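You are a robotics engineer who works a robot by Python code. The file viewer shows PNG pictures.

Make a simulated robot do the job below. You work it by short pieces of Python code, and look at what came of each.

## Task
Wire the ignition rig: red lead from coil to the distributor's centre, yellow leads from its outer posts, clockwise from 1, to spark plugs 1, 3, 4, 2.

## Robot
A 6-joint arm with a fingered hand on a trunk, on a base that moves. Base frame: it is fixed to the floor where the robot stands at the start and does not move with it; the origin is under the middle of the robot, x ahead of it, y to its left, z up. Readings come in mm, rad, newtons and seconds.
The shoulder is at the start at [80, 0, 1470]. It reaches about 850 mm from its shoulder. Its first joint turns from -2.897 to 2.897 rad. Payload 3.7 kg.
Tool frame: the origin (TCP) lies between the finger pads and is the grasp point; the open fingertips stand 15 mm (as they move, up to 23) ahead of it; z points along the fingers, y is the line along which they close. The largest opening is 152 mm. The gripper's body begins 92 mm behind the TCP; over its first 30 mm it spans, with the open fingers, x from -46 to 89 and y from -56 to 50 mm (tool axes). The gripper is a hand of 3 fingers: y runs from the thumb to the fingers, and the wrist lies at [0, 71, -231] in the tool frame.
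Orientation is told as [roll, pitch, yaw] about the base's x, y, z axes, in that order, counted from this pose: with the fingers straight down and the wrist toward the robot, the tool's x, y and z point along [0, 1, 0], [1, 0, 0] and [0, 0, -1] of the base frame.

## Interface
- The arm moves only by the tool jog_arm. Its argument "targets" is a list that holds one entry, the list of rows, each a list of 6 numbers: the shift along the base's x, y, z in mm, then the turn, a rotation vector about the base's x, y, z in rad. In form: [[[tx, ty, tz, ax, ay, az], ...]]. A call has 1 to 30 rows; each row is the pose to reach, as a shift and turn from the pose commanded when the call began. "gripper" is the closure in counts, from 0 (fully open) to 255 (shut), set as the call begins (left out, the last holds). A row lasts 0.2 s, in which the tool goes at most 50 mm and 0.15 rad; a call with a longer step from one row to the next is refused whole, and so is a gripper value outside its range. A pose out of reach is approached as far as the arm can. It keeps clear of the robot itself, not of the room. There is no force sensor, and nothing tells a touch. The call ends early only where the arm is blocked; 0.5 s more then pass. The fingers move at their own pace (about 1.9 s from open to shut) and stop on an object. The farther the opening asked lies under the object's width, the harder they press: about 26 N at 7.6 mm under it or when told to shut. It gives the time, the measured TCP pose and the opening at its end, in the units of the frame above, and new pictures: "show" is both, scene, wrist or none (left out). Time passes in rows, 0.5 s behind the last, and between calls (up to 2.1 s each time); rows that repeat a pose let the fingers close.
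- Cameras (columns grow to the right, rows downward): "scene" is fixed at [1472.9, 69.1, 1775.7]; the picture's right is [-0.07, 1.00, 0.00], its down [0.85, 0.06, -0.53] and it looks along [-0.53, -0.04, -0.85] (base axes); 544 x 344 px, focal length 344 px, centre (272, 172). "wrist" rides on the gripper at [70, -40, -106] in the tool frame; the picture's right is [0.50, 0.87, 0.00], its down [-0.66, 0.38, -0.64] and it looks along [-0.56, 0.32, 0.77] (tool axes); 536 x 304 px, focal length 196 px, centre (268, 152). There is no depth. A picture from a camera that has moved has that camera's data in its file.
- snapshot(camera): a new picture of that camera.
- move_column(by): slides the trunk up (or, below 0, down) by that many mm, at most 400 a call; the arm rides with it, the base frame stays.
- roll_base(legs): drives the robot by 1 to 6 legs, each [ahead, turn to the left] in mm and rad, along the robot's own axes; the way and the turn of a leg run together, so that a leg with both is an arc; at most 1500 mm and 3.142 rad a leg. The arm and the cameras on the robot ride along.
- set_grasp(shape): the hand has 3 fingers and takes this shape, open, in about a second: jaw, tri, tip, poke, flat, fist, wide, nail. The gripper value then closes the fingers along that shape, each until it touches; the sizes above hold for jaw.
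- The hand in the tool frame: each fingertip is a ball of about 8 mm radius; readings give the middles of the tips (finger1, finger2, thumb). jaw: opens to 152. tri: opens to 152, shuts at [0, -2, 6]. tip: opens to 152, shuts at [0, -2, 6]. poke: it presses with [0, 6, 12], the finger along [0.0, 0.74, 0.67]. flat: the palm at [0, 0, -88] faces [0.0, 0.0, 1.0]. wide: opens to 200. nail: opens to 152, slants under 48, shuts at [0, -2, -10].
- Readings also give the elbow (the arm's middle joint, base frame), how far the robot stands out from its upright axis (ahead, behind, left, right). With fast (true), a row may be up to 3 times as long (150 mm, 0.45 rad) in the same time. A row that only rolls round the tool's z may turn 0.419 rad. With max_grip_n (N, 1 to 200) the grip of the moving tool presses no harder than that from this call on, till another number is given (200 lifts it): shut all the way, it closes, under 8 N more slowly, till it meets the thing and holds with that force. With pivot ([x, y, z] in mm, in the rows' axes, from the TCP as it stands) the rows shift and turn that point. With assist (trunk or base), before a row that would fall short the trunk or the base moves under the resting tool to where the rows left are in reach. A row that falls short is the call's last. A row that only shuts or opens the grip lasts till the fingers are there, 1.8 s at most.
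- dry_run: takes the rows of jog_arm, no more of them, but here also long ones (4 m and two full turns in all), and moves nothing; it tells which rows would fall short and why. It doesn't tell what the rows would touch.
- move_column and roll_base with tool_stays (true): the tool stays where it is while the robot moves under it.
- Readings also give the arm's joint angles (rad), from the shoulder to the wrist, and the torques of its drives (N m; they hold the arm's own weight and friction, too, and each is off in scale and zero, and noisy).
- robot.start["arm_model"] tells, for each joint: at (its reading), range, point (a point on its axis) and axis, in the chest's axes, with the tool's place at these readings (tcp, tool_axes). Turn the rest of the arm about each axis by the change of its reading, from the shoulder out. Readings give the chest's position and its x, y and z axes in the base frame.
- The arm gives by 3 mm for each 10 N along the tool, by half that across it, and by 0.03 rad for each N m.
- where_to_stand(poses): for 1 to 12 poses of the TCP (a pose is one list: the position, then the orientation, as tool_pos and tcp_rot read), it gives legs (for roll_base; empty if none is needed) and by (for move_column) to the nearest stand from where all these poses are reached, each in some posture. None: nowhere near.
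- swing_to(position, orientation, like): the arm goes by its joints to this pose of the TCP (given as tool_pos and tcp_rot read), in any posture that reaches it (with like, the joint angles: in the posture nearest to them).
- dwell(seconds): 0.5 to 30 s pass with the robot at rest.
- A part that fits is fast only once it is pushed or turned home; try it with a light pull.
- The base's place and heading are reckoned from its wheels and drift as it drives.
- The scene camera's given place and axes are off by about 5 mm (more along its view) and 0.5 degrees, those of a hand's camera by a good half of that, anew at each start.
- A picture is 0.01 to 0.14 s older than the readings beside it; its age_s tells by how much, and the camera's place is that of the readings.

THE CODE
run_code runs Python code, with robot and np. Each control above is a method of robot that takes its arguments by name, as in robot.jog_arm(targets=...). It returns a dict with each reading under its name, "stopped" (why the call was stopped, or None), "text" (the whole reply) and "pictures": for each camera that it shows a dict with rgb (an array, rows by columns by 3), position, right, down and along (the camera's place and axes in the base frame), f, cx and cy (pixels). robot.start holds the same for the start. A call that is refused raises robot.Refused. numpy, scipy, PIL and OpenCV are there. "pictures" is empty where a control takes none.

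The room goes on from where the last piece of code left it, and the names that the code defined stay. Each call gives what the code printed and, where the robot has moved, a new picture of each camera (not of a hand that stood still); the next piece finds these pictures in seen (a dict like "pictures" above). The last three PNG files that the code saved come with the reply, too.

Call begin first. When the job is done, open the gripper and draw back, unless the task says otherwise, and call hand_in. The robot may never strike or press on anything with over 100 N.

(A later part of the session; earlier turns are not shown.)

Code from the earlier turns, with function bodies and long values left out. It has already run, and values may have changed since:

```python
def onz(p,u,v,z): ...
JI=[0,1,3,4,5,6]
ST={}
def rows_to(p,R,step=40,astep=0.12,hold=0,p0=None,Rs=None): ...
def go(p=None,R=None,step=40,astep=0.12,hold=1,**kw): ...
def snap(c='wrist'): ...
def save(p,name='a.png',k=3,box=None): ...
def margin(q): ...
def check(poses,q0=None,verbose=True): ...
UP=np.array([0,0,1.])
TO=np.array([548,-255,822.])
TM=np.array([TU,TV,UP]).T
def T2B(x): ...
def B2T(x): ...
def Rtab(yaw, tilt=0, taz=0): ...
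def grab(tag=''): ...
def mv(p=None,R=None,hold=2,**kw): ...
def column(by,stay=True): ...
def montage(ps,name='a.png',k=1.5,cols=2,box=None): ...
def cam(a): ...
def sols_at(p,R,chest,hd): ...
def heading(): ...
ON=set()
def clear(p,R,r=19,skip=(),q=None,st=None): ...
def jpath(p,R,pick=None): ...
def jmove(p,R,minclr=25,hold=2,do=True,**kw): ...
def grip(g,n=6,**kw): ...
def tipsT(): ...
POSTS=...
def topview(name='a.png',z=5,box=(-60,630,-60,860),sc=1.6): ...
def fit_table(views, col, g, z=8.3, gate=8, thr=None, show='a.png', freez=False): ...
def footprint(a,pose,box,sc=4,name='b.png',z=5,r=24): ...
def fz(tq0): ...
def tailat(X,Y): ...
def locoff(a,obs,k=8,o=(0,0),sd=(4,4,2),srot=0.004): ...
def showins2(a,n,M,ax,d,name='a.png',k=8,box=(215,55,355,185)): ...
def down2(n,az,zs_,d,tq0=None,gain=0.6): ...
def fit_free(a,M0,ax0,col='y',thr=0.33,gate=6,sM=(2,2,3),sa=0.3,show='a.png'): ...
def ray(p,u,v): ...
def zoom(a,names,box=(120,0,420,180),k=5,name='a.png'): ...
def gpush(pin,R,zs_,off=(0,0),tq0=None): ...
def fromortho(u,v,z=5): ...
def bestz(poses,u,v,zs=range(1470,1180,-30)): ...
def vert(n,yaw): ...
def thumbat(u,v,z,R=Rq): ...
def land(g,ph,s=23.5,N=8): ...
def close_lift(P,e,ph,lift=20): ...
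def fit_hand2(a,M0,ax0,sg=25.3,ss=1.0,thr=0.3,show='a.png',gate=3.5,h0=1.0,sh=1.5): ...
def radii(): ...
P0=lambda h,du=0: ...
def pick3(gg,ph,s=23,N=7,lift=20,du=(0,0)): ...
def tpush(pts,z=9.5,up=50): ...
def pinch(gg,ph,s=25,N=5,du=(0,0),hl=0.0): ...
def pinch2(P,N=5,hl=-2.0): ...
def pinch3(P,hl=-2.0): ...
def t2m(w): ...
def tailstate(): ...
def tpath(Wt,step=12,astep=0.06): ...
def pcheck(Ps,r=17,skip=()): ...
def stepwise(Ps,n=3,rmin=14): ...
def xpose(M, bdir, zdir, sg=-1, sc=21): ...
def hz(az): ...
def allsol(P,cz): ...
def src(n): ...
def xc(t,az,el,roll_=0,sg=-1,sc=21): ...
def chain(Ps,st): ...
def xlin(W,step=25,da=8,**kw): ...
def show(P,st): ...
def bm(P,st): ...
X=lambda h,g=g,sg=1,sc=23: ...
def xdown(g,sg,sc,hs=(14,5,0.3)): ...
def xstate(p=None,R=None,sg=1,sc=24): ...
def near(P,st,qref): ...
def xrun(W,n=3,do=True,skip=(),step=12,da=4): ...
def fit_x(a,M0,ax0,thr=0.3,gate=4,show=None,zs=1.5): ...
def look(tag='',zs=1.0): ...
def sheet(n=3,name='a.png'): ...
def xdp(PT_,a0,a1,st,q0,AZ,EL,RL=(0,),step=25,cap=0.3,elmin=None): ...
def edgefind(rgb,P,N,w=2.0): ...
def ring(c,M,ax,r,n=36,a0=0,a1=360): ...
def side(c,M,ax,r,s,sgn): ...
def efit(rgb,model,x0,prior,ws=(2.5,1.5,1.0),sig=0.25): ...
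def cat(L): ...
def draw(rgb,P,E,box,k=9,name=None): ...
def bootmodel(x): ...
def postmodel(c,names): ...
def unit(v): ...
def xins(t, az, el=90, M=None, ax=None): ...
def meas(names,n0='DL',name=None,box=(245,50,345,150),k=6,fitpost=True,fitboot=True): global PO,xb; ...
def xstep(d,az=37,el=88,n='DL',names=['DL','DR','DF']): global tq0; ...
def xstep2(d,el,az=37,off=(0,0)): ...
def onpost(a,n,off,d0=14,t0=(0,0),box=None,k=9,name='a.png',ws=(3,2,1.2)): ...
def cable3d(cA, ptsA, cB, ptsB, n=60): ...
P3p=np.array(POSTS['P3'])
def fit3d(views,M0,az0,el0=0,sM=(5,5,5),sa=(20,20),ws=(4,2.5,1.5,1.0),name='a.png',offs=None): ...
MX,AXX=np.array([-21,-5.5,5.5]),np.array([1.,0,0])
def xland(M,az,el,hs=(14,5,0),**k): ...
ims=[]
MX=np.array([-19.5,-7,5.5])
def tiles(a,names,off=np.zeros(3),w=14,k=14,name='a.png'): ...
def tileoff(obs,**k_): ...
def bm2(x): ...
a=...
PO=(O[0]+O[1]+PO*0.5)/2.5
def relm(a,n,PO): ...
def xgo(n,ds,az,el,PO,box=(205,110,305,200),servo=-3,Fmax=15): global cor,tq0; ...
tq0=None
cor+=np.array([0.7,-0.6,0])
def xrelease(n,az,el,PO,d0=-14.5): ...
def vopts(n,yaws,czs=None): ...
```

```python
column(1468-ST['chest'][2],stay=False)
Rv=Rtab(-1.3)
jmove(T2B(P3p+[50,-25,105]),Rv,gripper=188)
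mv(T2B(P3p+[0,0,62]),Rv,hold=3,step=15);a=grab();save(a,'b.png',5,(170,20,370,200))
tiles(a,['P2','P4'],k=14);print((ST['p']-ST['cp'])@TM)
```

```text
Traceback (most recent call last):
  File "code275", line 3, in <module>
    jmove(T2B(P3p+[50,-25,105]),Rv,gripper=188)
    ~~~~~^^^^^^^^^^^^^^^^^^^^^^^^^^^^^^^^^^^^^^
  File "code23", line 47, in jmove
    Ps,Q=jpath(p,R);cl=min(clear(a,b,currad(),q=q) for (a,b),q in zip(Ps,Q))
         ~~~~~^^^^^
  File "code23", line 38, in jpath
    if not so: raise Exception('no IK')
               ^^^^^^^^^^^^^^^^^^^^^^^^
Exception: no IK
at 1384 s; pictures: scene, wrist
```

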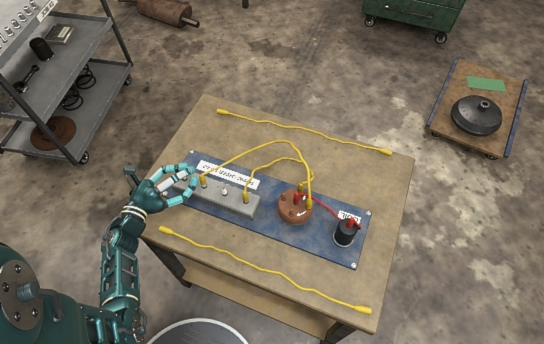

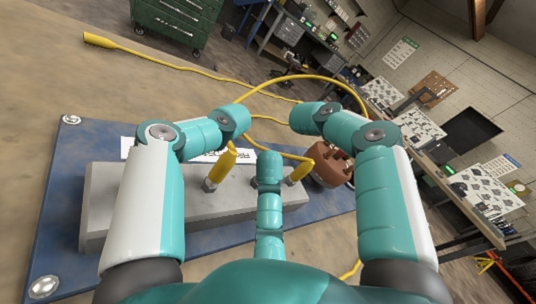

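```python
ON.add('P3')
Ps,Q=jpath(T2B(P3p+[10,-8,85]),Rtab(-1.25));print(np.array([B2T(p) for p,R in Ps]).round().tolist(),min(clear(p,R,28,q=q) for (p,R),q in zip(Ps,Q)))
Ps2=rows_to(T2B(P3p+[10,-8,85]),Rtab(-1.25),20,0.08);Q=check(Ps2)
if Q:print(min(clear(p,R,28,q=q) for (p,R),q in zip(Ps2,Q)))
```

```text
[[414.0, 216.0, 169.0], [409.0, 228.0, 170.0], [405.0, 238.0, 170.0], [402.0, 248.0, 169.0], [399.0, 256.0, 168.0], [398.0, 264.0, 166.0], [397.0, 270.0, 163.0], [396.0, 275.0, 160.0], [396.0, 278.0, 157.0], [396.0, 280.0, 154.0], [397.0, 281.0, 151.0], [398.0, 280.0, 148.0], [398.0, 279.0, 146.0], [399.0, 276.0, 144.0], [399.0, 272.0, 143.0], [400.0, 267.0, 142.0], [400.0, 261.0, 142.0], [400.0, 254.0, 143.0], [400.0, 247.0, 145.0], [400.0, 239.0, 148.0], [399.0, 231.0, 151.0], [399.0, 222.0, 156.0], [398.0, 214.0, 162.0], [397.0, 205.0, 169.0]] (13.2, 'P3', 12)
ok; min margin 0.17 end [-0.43  0.52  0.    1.32 -0.72 -1.84 -1.66]
(29.7, 'P3', 12)
at 1384 s; pictures: none, as the robot has not moved
```

```python
Rv=Rtab(-1.25)
mv(T2B(P3p+[10,-8,85]),Rv,gripper=188,step=20,astep=0.08,hold=0)
mv(T2B(P3p+[0,0,58]),Rv,hold=3,step=15);a=grab();save(a,'b.png',5,(170,20,370,200))
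tiles(a,['P2','P4'],k=14);print((ST['p']-ST['cp'])@TM)
```

```text
[ 0.25  0.42 -0.29]
at 1393 s; pictures: scene, wrist, b.png, a.png
```

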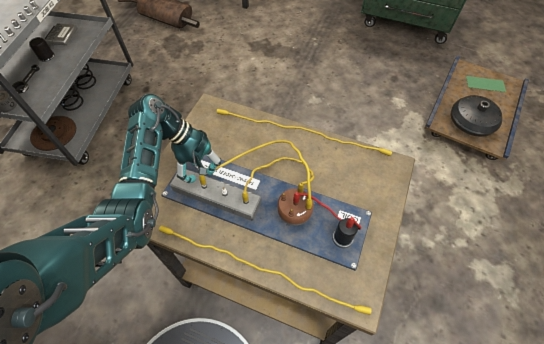

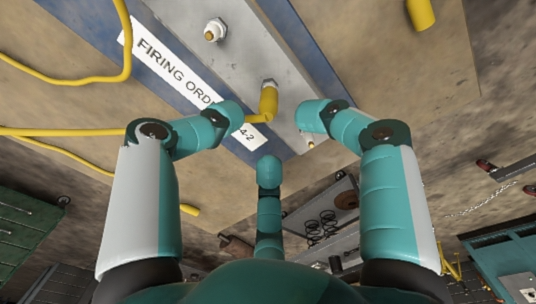

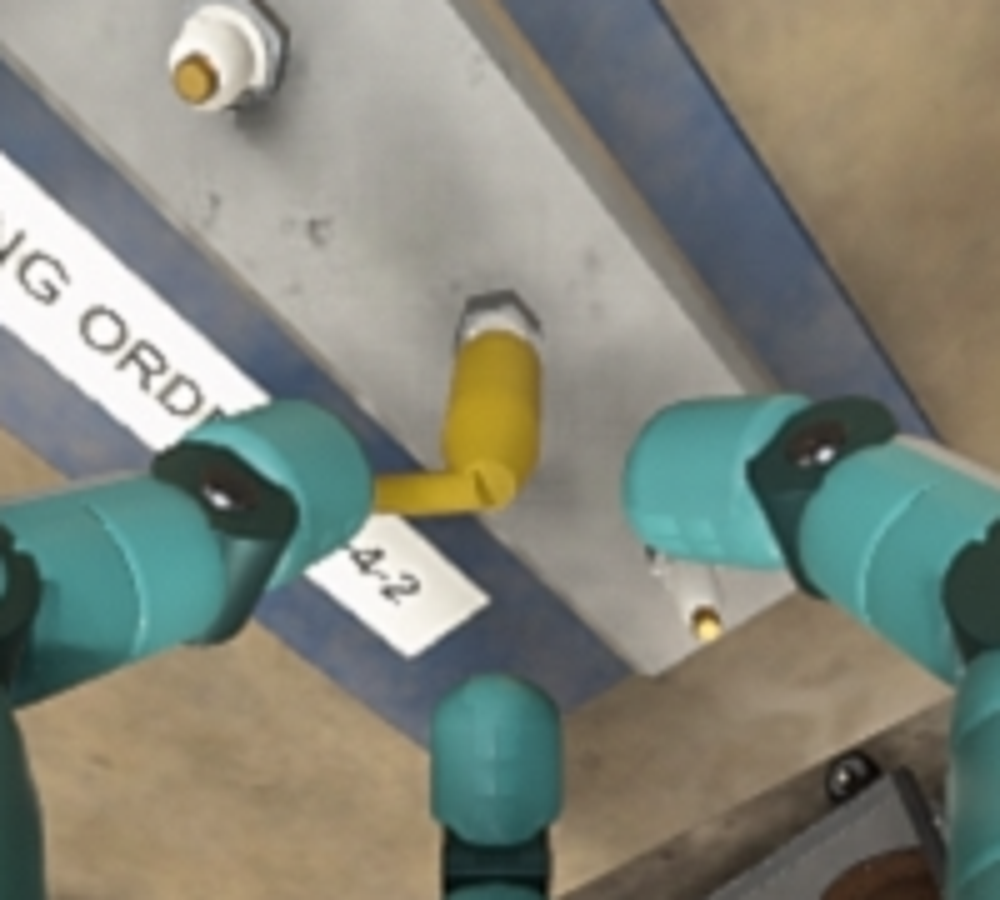

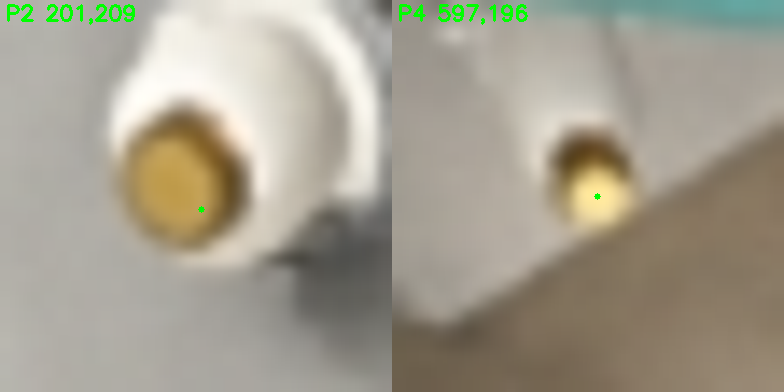

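```python
o=tileoff({'P2':(170,186),'P4':(598,198)});pin=P3p+o*[1,1,0]
t=B2T(onz(cam(a),487/5+170,485/5+20,TO[2]+84+28+o[2]))-pin;print('tail',t)
def vgrip(pin,Rv,off,zg=21.5):
    L=[]
    for z in (38,28,zg):
        mv(T2B(pin+[*off,z]),Rv,step=5,hold=2 if z==zg else 0);L.append(grab())
    print((ST['p']-ST['cp'])@TM);grip(212,2);L.append(grab())
    go(gripper=255,max_grip_n=8,hold=3);L.append(grab());print(radii(),(tipsT()-pin).round(1))
    montage(L,'b.png',3.5,3,(215,65,335,185))
vgrip(pin,Rv,t[:2]*0.6)
```

```text
offset [0.32 1.61 2.08] +- [0.28 0.18 0.68] res px [ 0.07 -0.01 -0.1  -0.01]
tail [-1.12  1.25 30.08]
[ 0.3  -0.35  0.41]
[15.2 14.1 13.4] [[ 14.4  -3.7  16.3]
 [ -9.5 -10.5  16.6]
 [ -4.7  12.9  15.8]]
at 1400 s; pictures: scene, wrist, b.png
```

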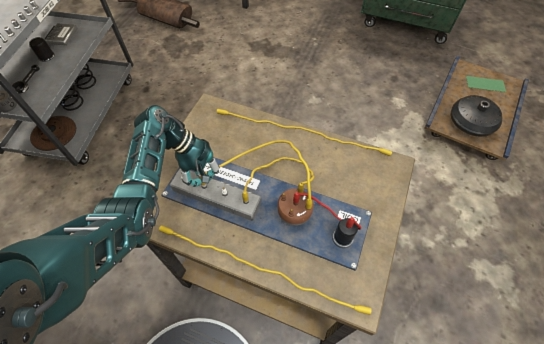

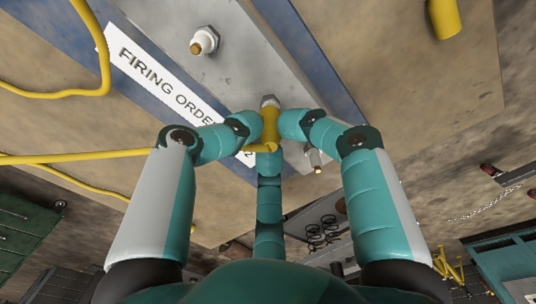

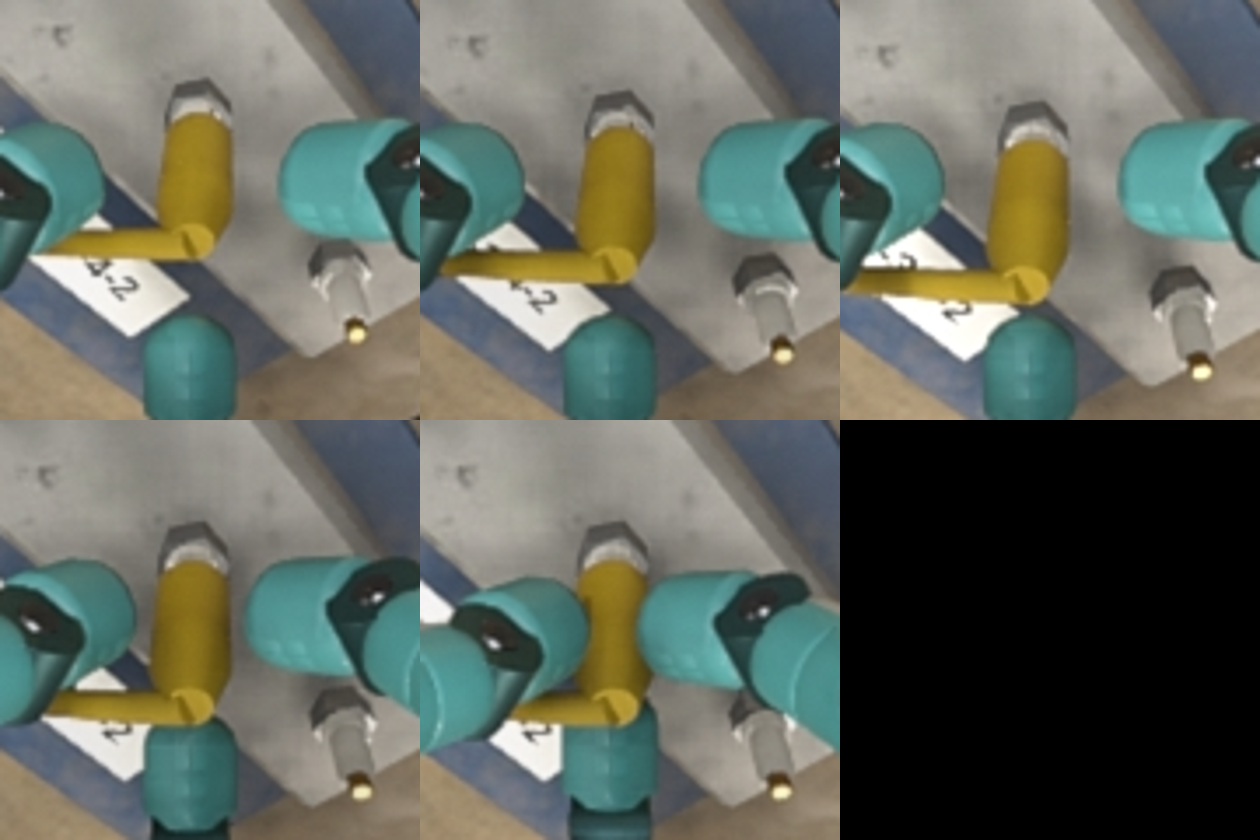

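```python
go(gripper=255,max_grip_n=20,hold=3);tq0=np.array(ST['r']['joint torques']);print(radii())
gpush(pin,Rv,[18,14,11,8,5,2,-1,-4],off=(-0.4,0.3),tq0=tq0)
```

```text
[14.6 12.6 12.7]
z 18 err [-0.7 -0.8  3.7] F [0.2 1.  4.5] tips mean [-0.6 -0.4 15.9] r [14.6 12.6 12.7]
z 14 err [-0.3 -0.2  6.3] F [0.6 0.4 8.2] tips mean [-0.2  0.1 14.5] r [14.6 12.6 12.7]
z 11 err [-0.3 -0.2  7.4] F [ 1.5  0.3 10.9] tips mean [-0.2  0.1 12.6] r [14.6 12.6 12.7]
z 8 err [-0.6 -1.   9.3] F [ 1.   0.4 13.2] tips mean [-0.8 -0.9 11.9] r [14.  12.6 12.7]
z 5 err [ 0.1 -1.3  9.2] F [ 0.8  1.4 12.7] tips mean [-0.  -1.2  8.8] r [14.  12.6 12.7]
z 2 err [-0.1  0.1 11.2] F [ 1.8  2.5 16.5] tips mean [0.5 0.5 7.7] r [16.  12.6 12.7]
z -1 err [ 0.   0.1 14. ] F [ 1.5  2.6 19.2] tips mean [0.5 0.5 7.5] r [16.  12.6 12.7]
z -4 err [-0.2 -0.6 16.8] F [ 3.2  2.1 22.9] tips mean [ 0.4 -0.1  7.4] r [16.  12.6 12.9]
at 1408 s; pictures: scene, wrist, a.png
```

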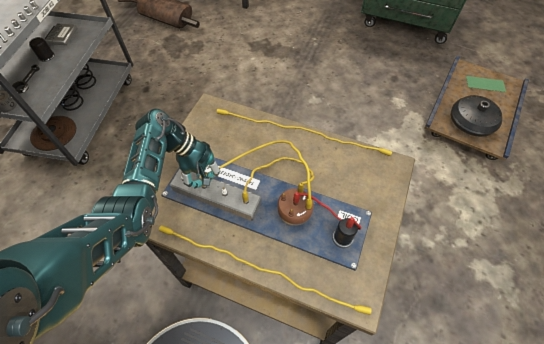

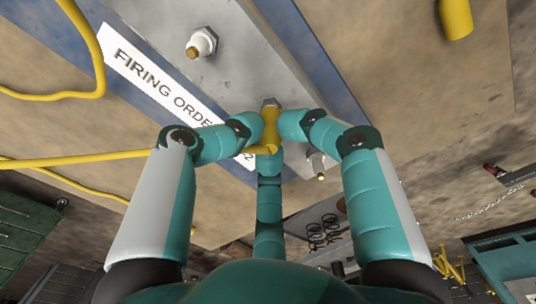

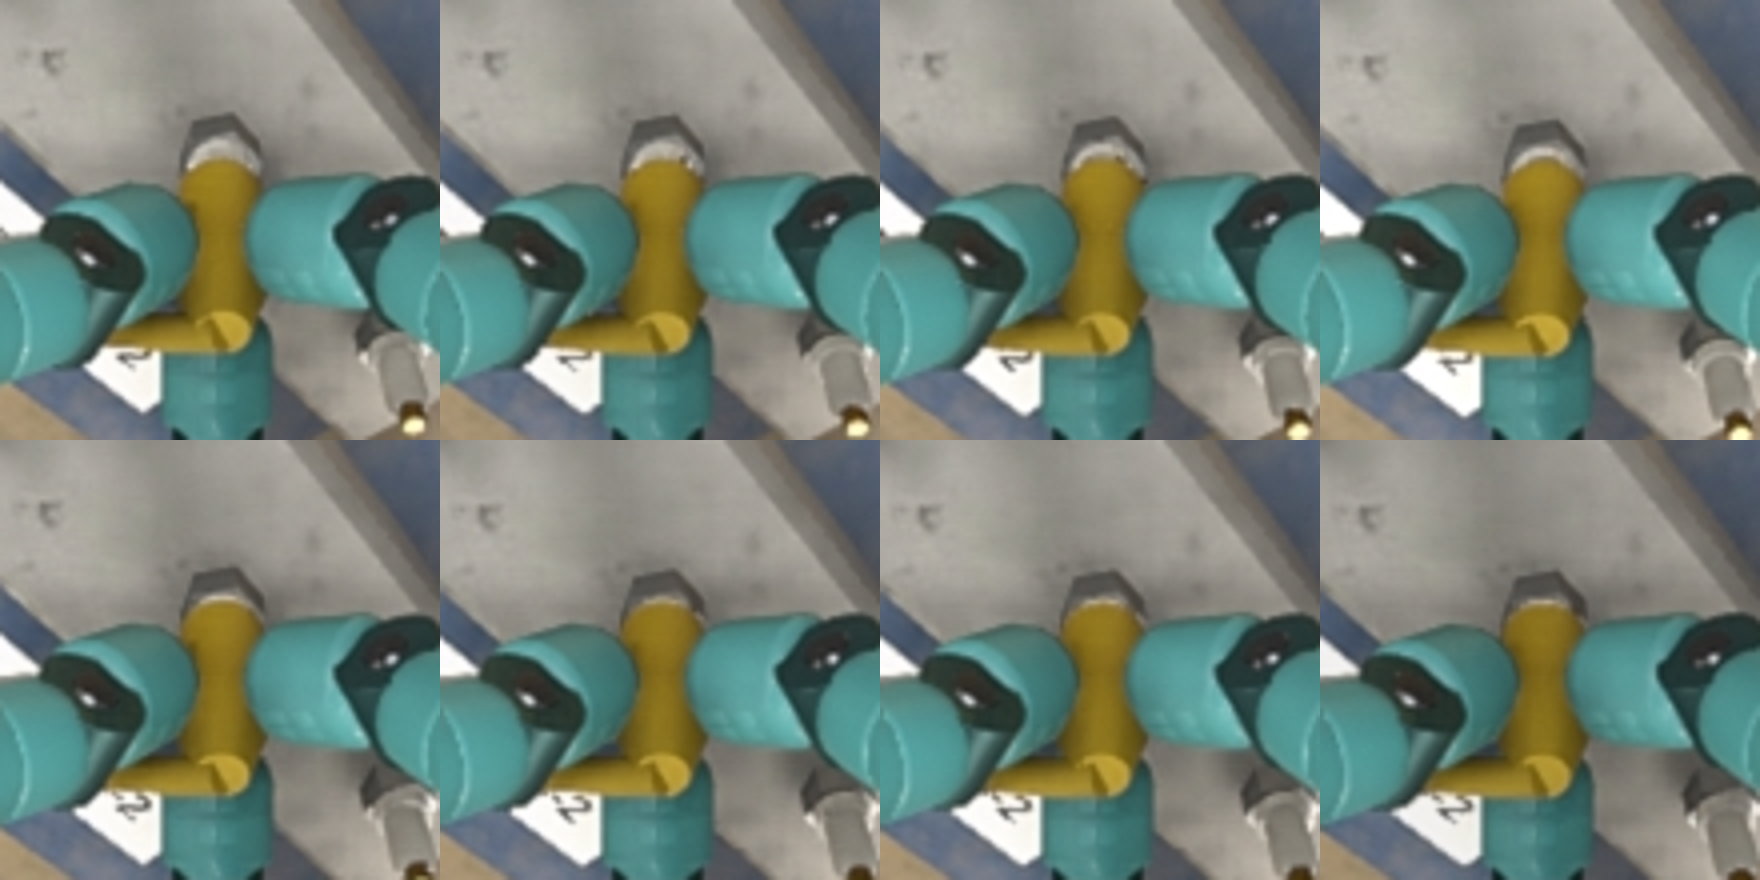

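```python
gpush(pin,Rv,[6,14,18,12,8,13],off=(-0.4,0.3),tq0=tq0)
grip(190,3,max_grip_n=200)
mv(T2B(pin+[0,0,50]),Rv,step=8,hold=1);VF=grab();save(VF,'b.png',5,(170,20,370,200))
kw=dict(sg=-1,sc=22);P4p=np.array(POSTS['P4'])
for az in (-75,-65,-55,-45):
    print(az,[clear(*xc(P4p+[0,0,d],az,88,**kw),15,skip=('P4',)) for d in (15,-5,-14)])
    for cz in (1380,1410,1440):
        st=(np.r_[ST['chest'][:2],cz],heading())
        print('    ',cz,[[q[JI].round(2).tolist() for q in sols_at(*xc(P4p+[0,0,d],az,88,**kw),*st) if abs(q[0])<2 and q[5]<0] for d in (25,-20)])
for cz in (1380,1410,1440,1470):print(cz,show(xc([541,140,8.3],-90,0,**kw),(np.r_[ST['chest'][:2],cz],heading())))
```

```text
z 6 err [0.7 0.6 7.3] F [ 1.7  1.7 11.1] tips mean [1.3 1.1 7.9] r [16.  12.6 12.9]
z 14 err [ 0.4 -1.  -0.3] F [-1.   0.5 -1.5] tips mean [ 0.8 -0.8  7.8] r [14.6 12.6 12.7]
z 18 err [ 0.3 -1.1 -3.9] F [ 0.5 -0.8 -4.3] tips mean [ 0.7 -0.8  8.2] r [14.6 12.6 12.7]
z 12 err [ 0.2 -1.1  1.7] F [ 1.1 -0.5  1.6] tips mean [ 0.6 -0.9  7.8] r [14.6 12.6 12.7]
z 8 err [ 0.1 -1.1  5.2] F [ 1.7 -0.2  7.9] tips mean [ 0.4 -0.8  7.3] r [14.6 12.6 12.7]
z 13 err [ 0.  -1.2  0.6] F [1.2 0.5 2.7] tips mean [ 0.4 -0.9  7.7] r [14.6 12.6 12.7]
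-75 [(19.0, 'block', 19), (1.7, 'block', 19), (-3.9, 'block', 17)]
     1380 [[], []]
     1410 [[], []]
     1440 [[], []]
-65 [(20.7, 'block', 19), (5.1, 'block', 19), (-0.9, 'block', 17)]
     1380 [[], []]
     1410 [[], []]
     1440 [[], []]
-55 [(23.1, 'block', 19), (8.0, 'block', 17), (0.8, 'block', 16)]
     1380 [[[-0.92, 0.5, 0.66, -1.71, -1.2, -2.69]], []]
     1410 [[], []]
     1440 [[], []]
-45 [(24.9, 'block', 19), (9.2, 'block', 17), (1.0, 'block', 16)]
     1380 [[[-0.91, 0.3, 1.0, -1.71, -1.01, -2.82]], [[-0.91, 0.43, 0.58, -1.88, -1.08, -2.49]]]
     1410 [[[-0.91, 0.37, 0.76, -1.81, -1.04, -2.62]], []]
     1440 [[], []]
1380 [(np.float64(0.52), [-0.65, -0.05, 1.87, -0.42, -1.25, -2.48])]
1410 [(np.float64(0.57), [-0.65, -0.06, 1.76, -0.44, -1.15, -2.43])]
1440 [(np.float64(0.63), [-0.65, -0.05, 1.64, -0.46, -1.05, -2.37])]
1470 [(np.float64(0.02), [-0.65, -0.04, 1.51, 2.64, 0.94, 0.83]), (np.float64(0.7), [-0.65, -0.04, 1.51, -0.5, -0.94, -2.31])]
at 1416 s; pictures: scene, wrist, a.png, b.png
```

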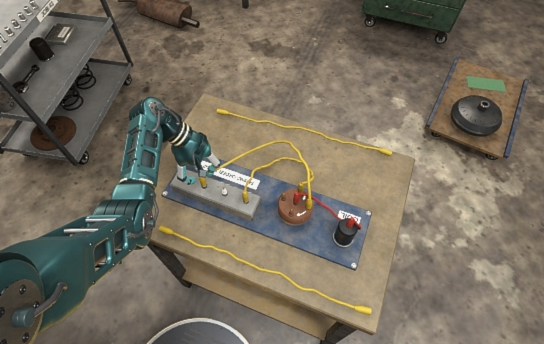

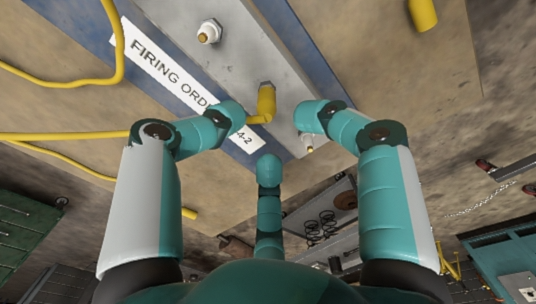

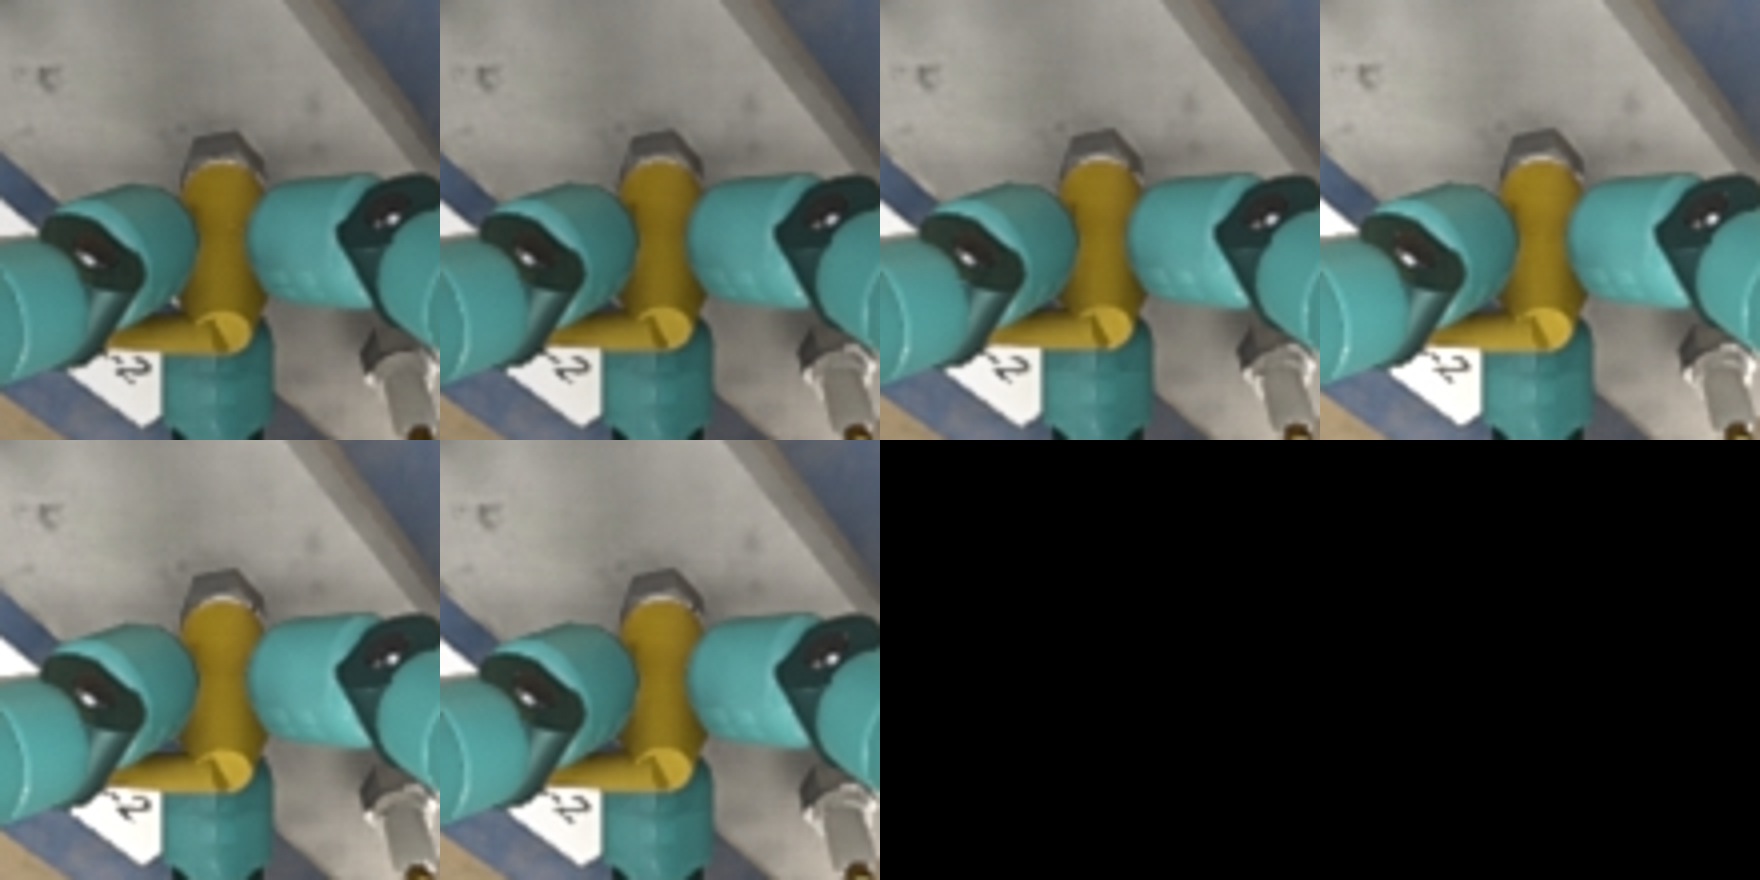

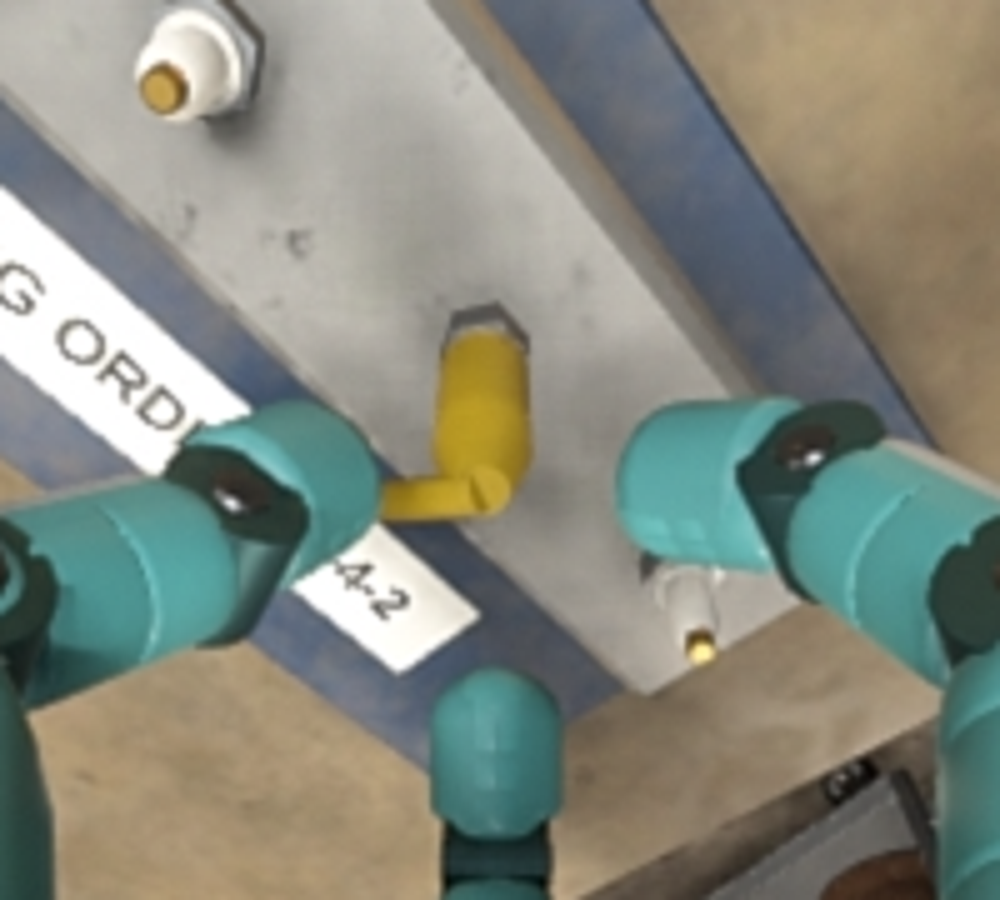

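```python
mv(T2B(P3p+[20,-20,75]),Rtab(-1.1),step=15,hold=0)
for cz in (1350,1370):
    st=(np.r_[ST['chest'][:2],cz],heading())
    print(cz,[[q[JI].round(2).tolist() for q in sols_at(*xc(P4p+[0,0,d],-50,88,**kw),*st) if abs(q[0])<2 and q[5]<0] for d in (25,-20)])
    q0=near(xc([541,140,8.3],-90,0,**kw),st,ST['q'])[1]
    xdp([[541,140,8.3],[525,145,60],[470,145,105],[420,145,112],P4p+[8,-8,24]],(-90,0,0),(-50,88,0),st,q0,np.arange(-92,-40,7),np.arange(0,91,10),(0,))
Ps2=rows_to(T2B([520,150,110]),Rtab(-0.1),25,0.1);Q=check(Ps2)
if Q:print(min(clear(p,R,28,q=q) for (p,R),q in zip(Ps2,Q)))
```

```text
1350 [[[-0.92, 0.34, 1.06, -1.63, -1.09, -2.94]], [[-0.92, 0.43, 0.72, -1.75, -1.12, -2.67]]]
cost 19.9 min margin 0.07
[[535.67, 141.67, 25.53, -85.0, 20.0, 0.0, 0.34], [530.33, 143.33, 42.77, -85.0, 40.0, 0.0, 0.29], [525.0, 145.0, 60.0, -85.0, 60.0, 0.0, 0.27], [506.67, 145.0, 75.0, -85.0, 70.0, 0.0, 0.28], [488.33, 145.0, 90.0, -85.0, 70.0, 0.0, 0.26], [470.0, 145.0, 105.0, -92.0, 70.0, 0.0, 0.27], [453.33, 145.0, 107.33, -92.0, 70.0, 0.0, 0.32], [436.67, 145.0, 109.67, -78.0, 80.0, 0.0, 0.3], [420.0, 145.0, 112.0, -78.0, 80.0, 0.0, 0.29], [407.55, 141.05, 110.0, -64.0, 90.0, 0.0, 0.28], [395.1, 137.1, 108.0, -50.0, 88.0, 0.0, 0.07]]
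1370 [[[-0.92, 0.37, 0.93, -1.68, -1.1, -2.83]], [[-0.92, 0.53, 0.43, -1.84, -1.17, -2.47], [-0.92, 0.7, 0.04, -1.92, -1.23, -2.24]]]
cost 7.9 min margin 0.18
[[535.67, 141.67, 25.53, -92.0, 10.0, 0.0, 0.5], [530.33, 143.33, 42.77, -92.0, 20.0, 0.0, 0.4], [525.0, 145.0, 60.0, -92.0, 30.0, 0.0, 0.32], [506.67, 145.0, 75.0, -92.0, 40.0, 0.0, 0.29], [488.33, 145.0, 90.0, -92.0, 50.0, 0.0, 0.28], [470.0, 145.0, 105.0, -92.0, 60.0, 0.0, 0.3], [453.33, 145.0, 107.33, -85.0, 70.0, 0.0, 0.36], [436.67, 145.0, 109.67, -85.0, 70.0, 0.0, 0.41], [420.0, 145.0, 112.0, -71.0, 80.0, 0.0, 0.29], [407.55, 141.05, 110.0, -57.0, 90.0, 0.0, 0.27], [395.1, 137.1, 108.0, -50.0, 88.0, 0.0, 0.18]]
ok; min margin 0.28 end [-0.65  0.04  0.    1.8  -0.47 -1.32 -2.4 ]
(29.4, 'P3', 24)
at 1418 s; pictures: scene, wrist
```

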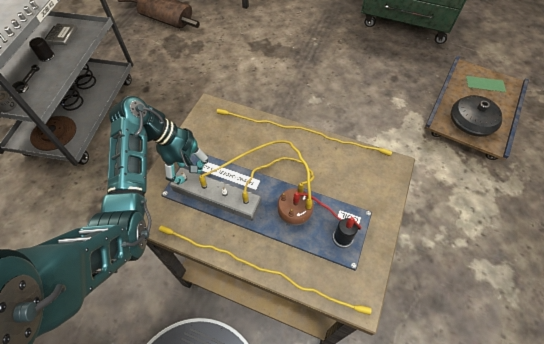

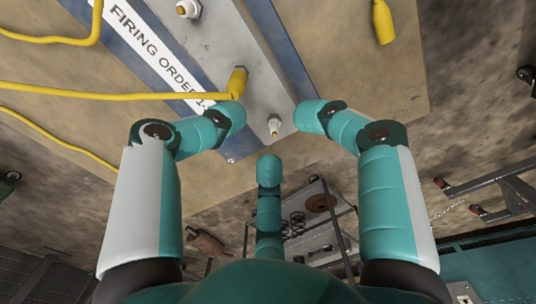

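```python
mv(T2B([520,150,110]),Rtab(-0.1),step=25,astep=0.1,hold=0)
mv(*xc([541,140,8.3+45],-90,0,**kw),gripper=184,hold=1,step=20)
column(1374-ST['chest'][2])
mv(*xc([541,140,8.3+45],-90,0,**kw),hold=3);v1=grab()
mv(*xc([541,140,8.3+22],-90,0,**kw),hold=4,step=10);v2=grab()
x=fit3d([v1,v2],(541,140,8.3),-90,0,sM=(5,5,1),sa=(10,3));g=fit_table([v2],'y',x[[0,1,3]],show=None)
footprint(v2,xc([g[0],g[1],8.3],g[2],0,**kw),(480,600,100,230),6,r=30)
```

```text
mouth [541.2 146.   13.1] az -89.5 el 2.3 sd [0.2 0.5 0.6 0.6 2.1]
boot at [542.62 142.67] z 8.3 az -89.9 n [127] rms 0.37
at 1425 s; pictures: scene, wrist, a.png, b.png
```

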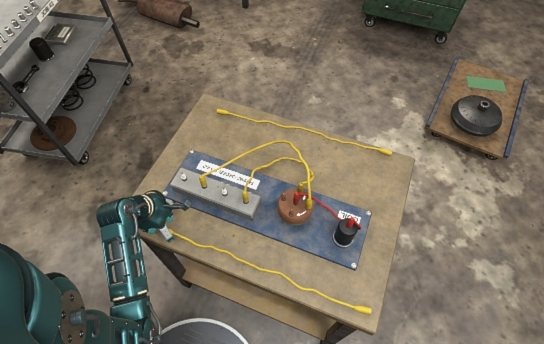

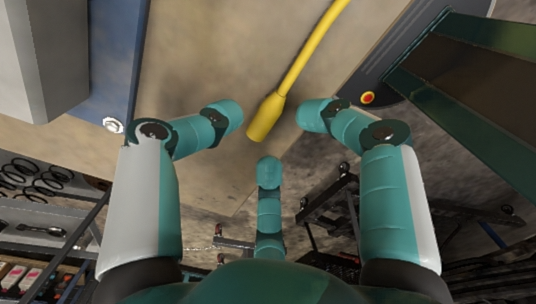

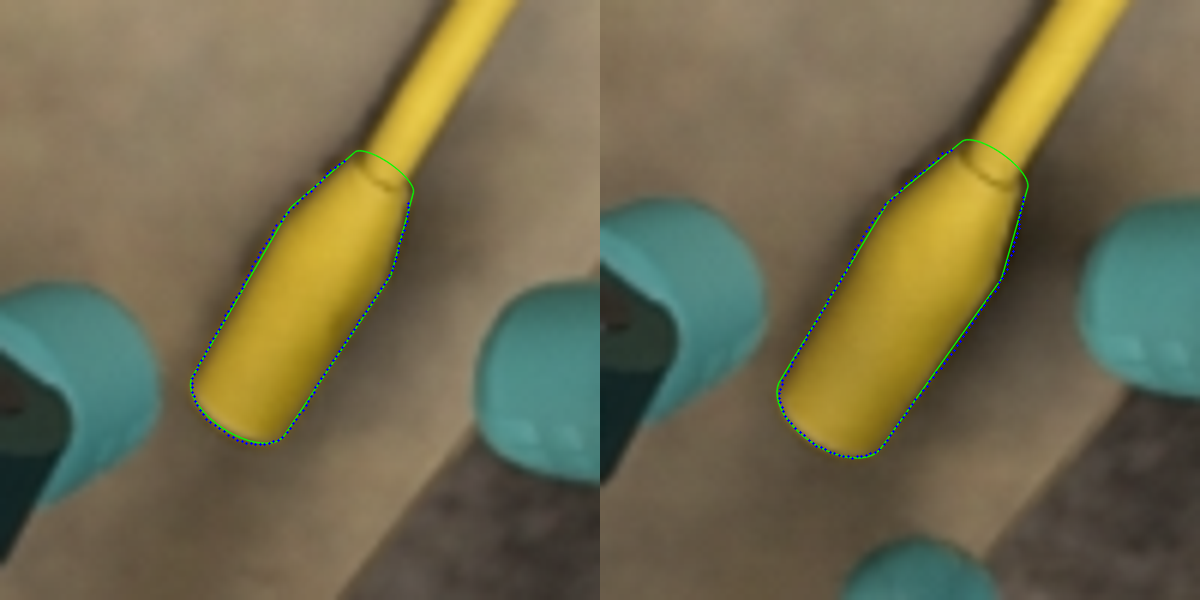

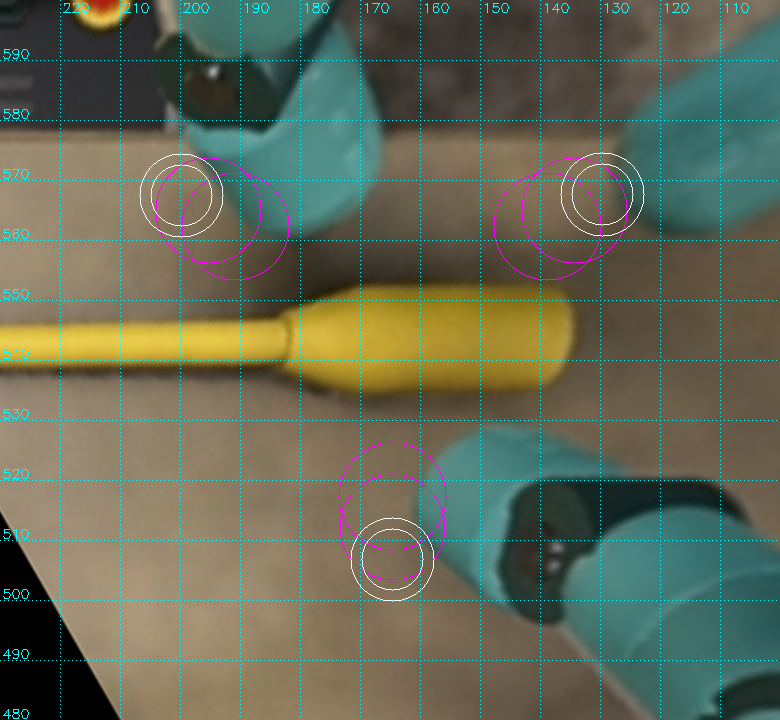

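```python
def xpick(M,az,el=0,g0=188,hs=(12,4,0)):
    global ims,MX,AXX
    sg=kw['sg'];MX,AXX=np.array([sg*kw['sc'],-6,5.3]),np.array([-sg*1.,0,0])
    xland(M,az,el,hs,gripper=g0,max_grip_n=200);ims=[];look('open',0.4)
    for F in (2.5,4.5):go(gripper=255,max_grip_n=F,hold=3)
    look(4.5,0.4);print(tipsT()[:,2].round(1))
    if radii()[2]<16 or radii()[:2].min()<11:sheet();print('bad grip');return False
    mv(ST['cp']+UP*8,hold=1,step=3);look('up',0.4)
    for F in (7,9.5,12):
        go(gripper=255,max_grip_n=F,hold=3);look(F,0.4)
    sheet();return True
xpick((542.2,144,8.6),-89.7)
```

```text
h 12 err [ 0.5 -0.5 -0.7] tips z [20.7 20.1 20.5] [28.7 27.9 27.9]
h 4 err [0.8 0.7 0.1] tips z [11.9 11.3 11.7] [28.7 27.9 27.9]
h 0 err [0.  0.3 0.2] tips z [7.9 7.2 7.6] [28.3 27.9 27.9]
open [[24.1, 14.9, 5.8], [-24.1, 14.1, 6.8], [0.4, -27.9, 6.4]] M [-17.47  -6.29   1.55] ax [ 1.   -0.03 -0.08] dist [23.77 20.69 21.95] s [40.37 -7.7  18.12] dz [7.52 4.62 6.32] n 146
4.5 [[16.4, 8.9, 6.0], [-16.3, 9.0, 5.6], [-1.1, -18.6, 6.3]] M [-19.76  -7.12   3.83] ax [ 1.    0.05 -0.07] dist [14.98 16.07 12.92] s [36.67  4.12 17.86] dz [4.67 2.05 3.69] n 63
[7.6 8.2 7.5]
up [[16.4, 8.9, 6.0], [-16.3, 9.0, 5.6], [-1.1, -18.6, 6.3]] M [-19.02  -7.05   3.04] ax [ 1.    0.03 -0.06] dist [15.61 16.18 12.86] s [35.69  3.09 17.32] dz [5.02 2.73 4.26] n 69
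7 [[14.5, 8.9, 6.1], [-15.5, 9.2, 4.6], [-1.1, -18.6, 6.3]] M [-19.96  -7.25   3.78] ax [ 1.    0.04 -0.05] dist [15.35 16.3  12.53] s [34.9   5.04 18.27] dz [4.   1.06 3.4 ] n 64
9.5 [[14.7, 7.4, 5.1], [-15.5, 9.2, 4.6], [-0.3, -17.4, 6.2]] M [-19.31  -7.67   2.86] ax [ 1.    0.04 -0.07] dist [14.36 16.81 11.51] s [34.39  4.41 18.3 ] dz [4.63 2.04 4.61] n 66
12 [[13.0, 7.9, 3.8], [-13.2, 8.5, 4.9], [-0.3, -17.4, 6.2]] M [-21.04  -7.76   4.  ] ax [ 1.    0.03 -0.07] dist [14.7  16.06 10.9 ] s [34.47  8.29 20.23] dz [2.07 1.44 3.53] n 55
at 1437 s; pictures: scene, wrist, a.png
```

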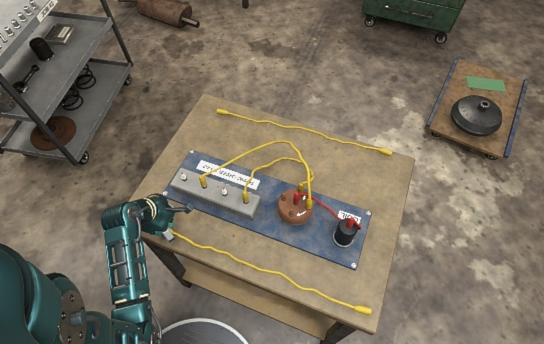

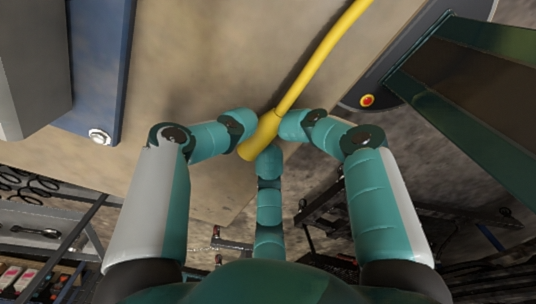

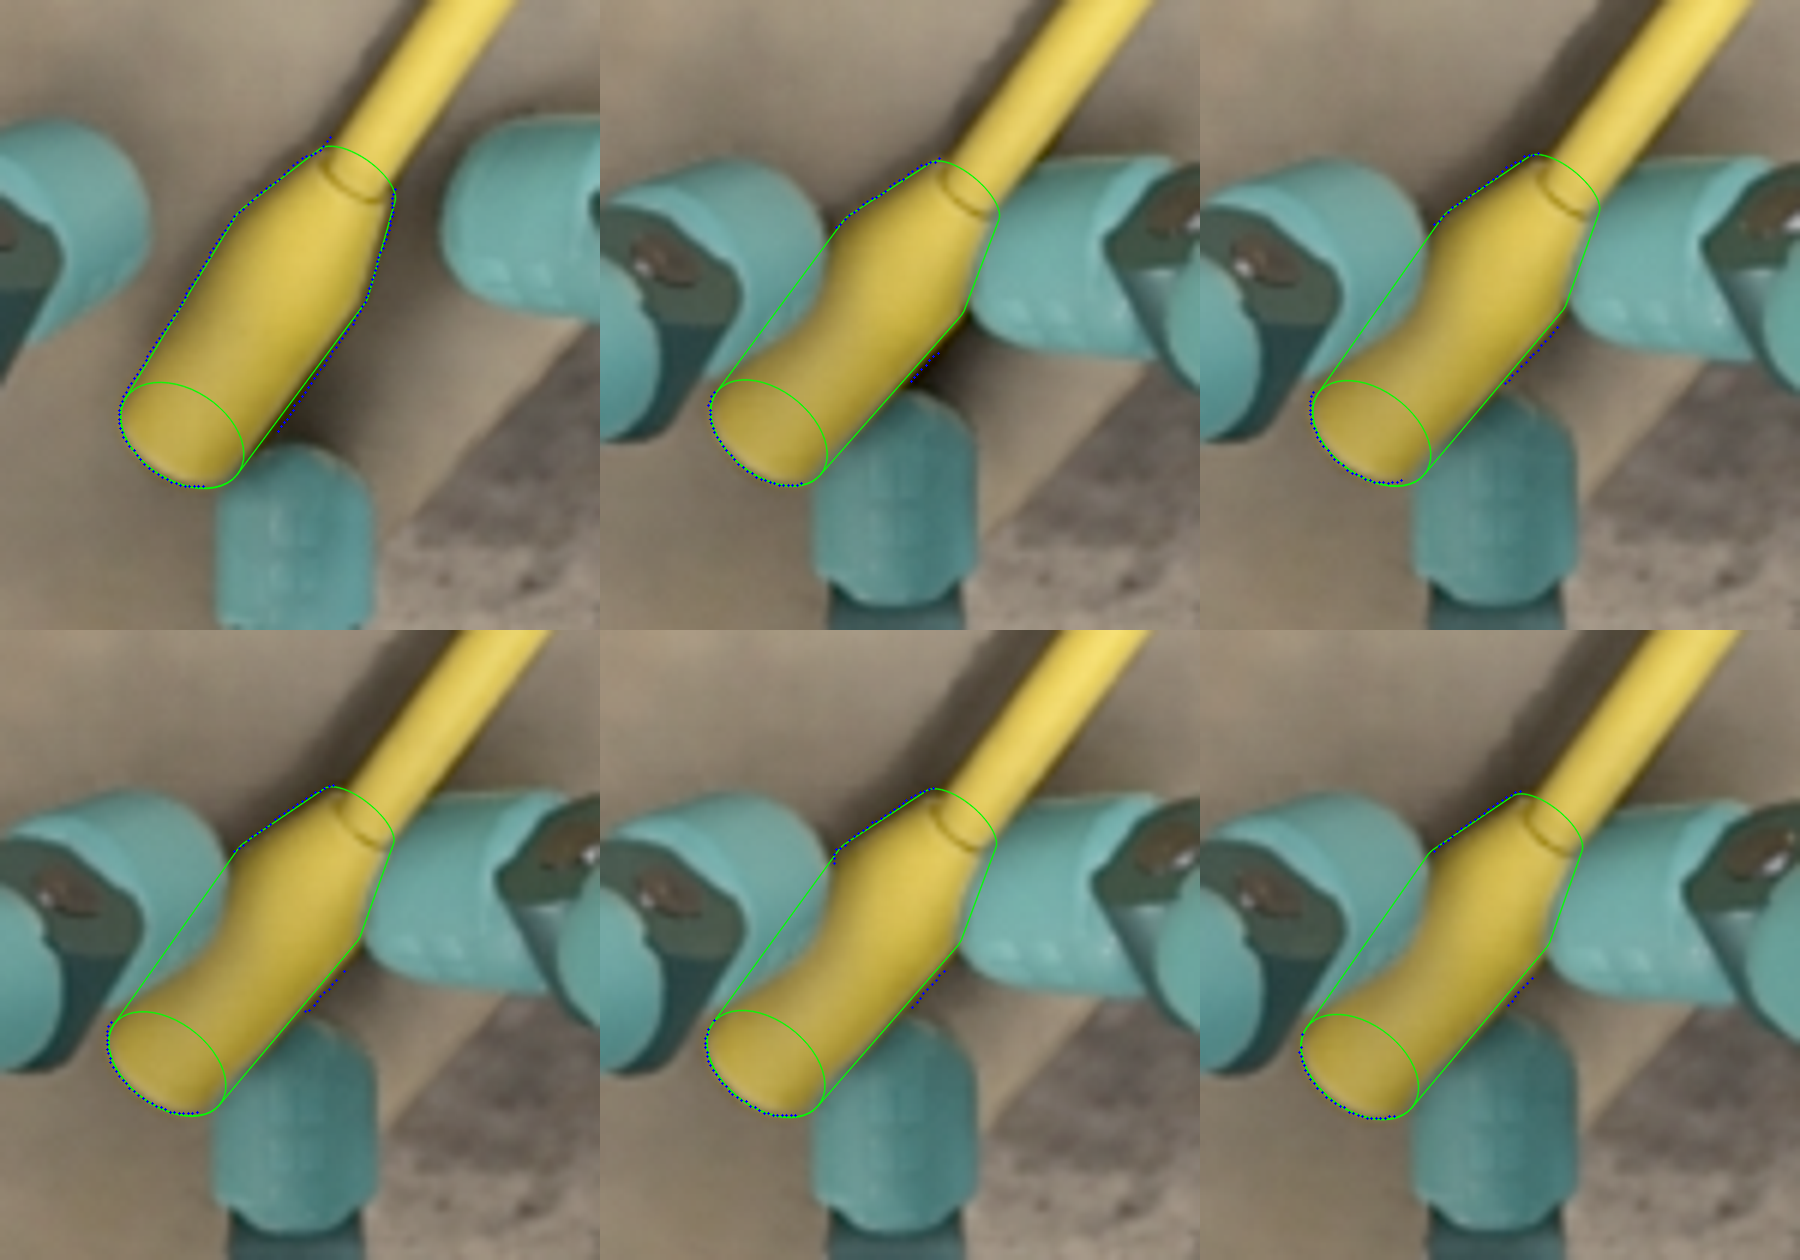

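```python
L=xrun([[538,138,45,-90,15],[525,132,85,-90,35],[490,135,108,-90,55],[465,140,110,-86,66]],n=5)
montage(L[-6:],'a.png',3.5,3,(190,70,340,230));topview('b.png',box=(230,630,-60,800),sc=1.8)
```

```text
ok; min margin 0.26 end [-0.94  0.64  0.    0.78 -1.24 -1.64 -2.68]
clear (14.5, 'table')
[535. 137.  53. -90.  19.] [14.7 15.5 17.4] [3.7 3.1 6.2]
[518. 133.  90. -90.  39.] [14.7 15.5 17.4] [3.7 3.1 6.2]
[482. 137. 109. -89.  59.] [14.7 15.5 17.4] [3.7 3.1 6.2]
[465. 140. 110. -86.  66.] [14.2 15.5 17.4] [4.6 3.1 6.2]
at 1443 s; pictures: scene, wrist, a.png, b.png
```

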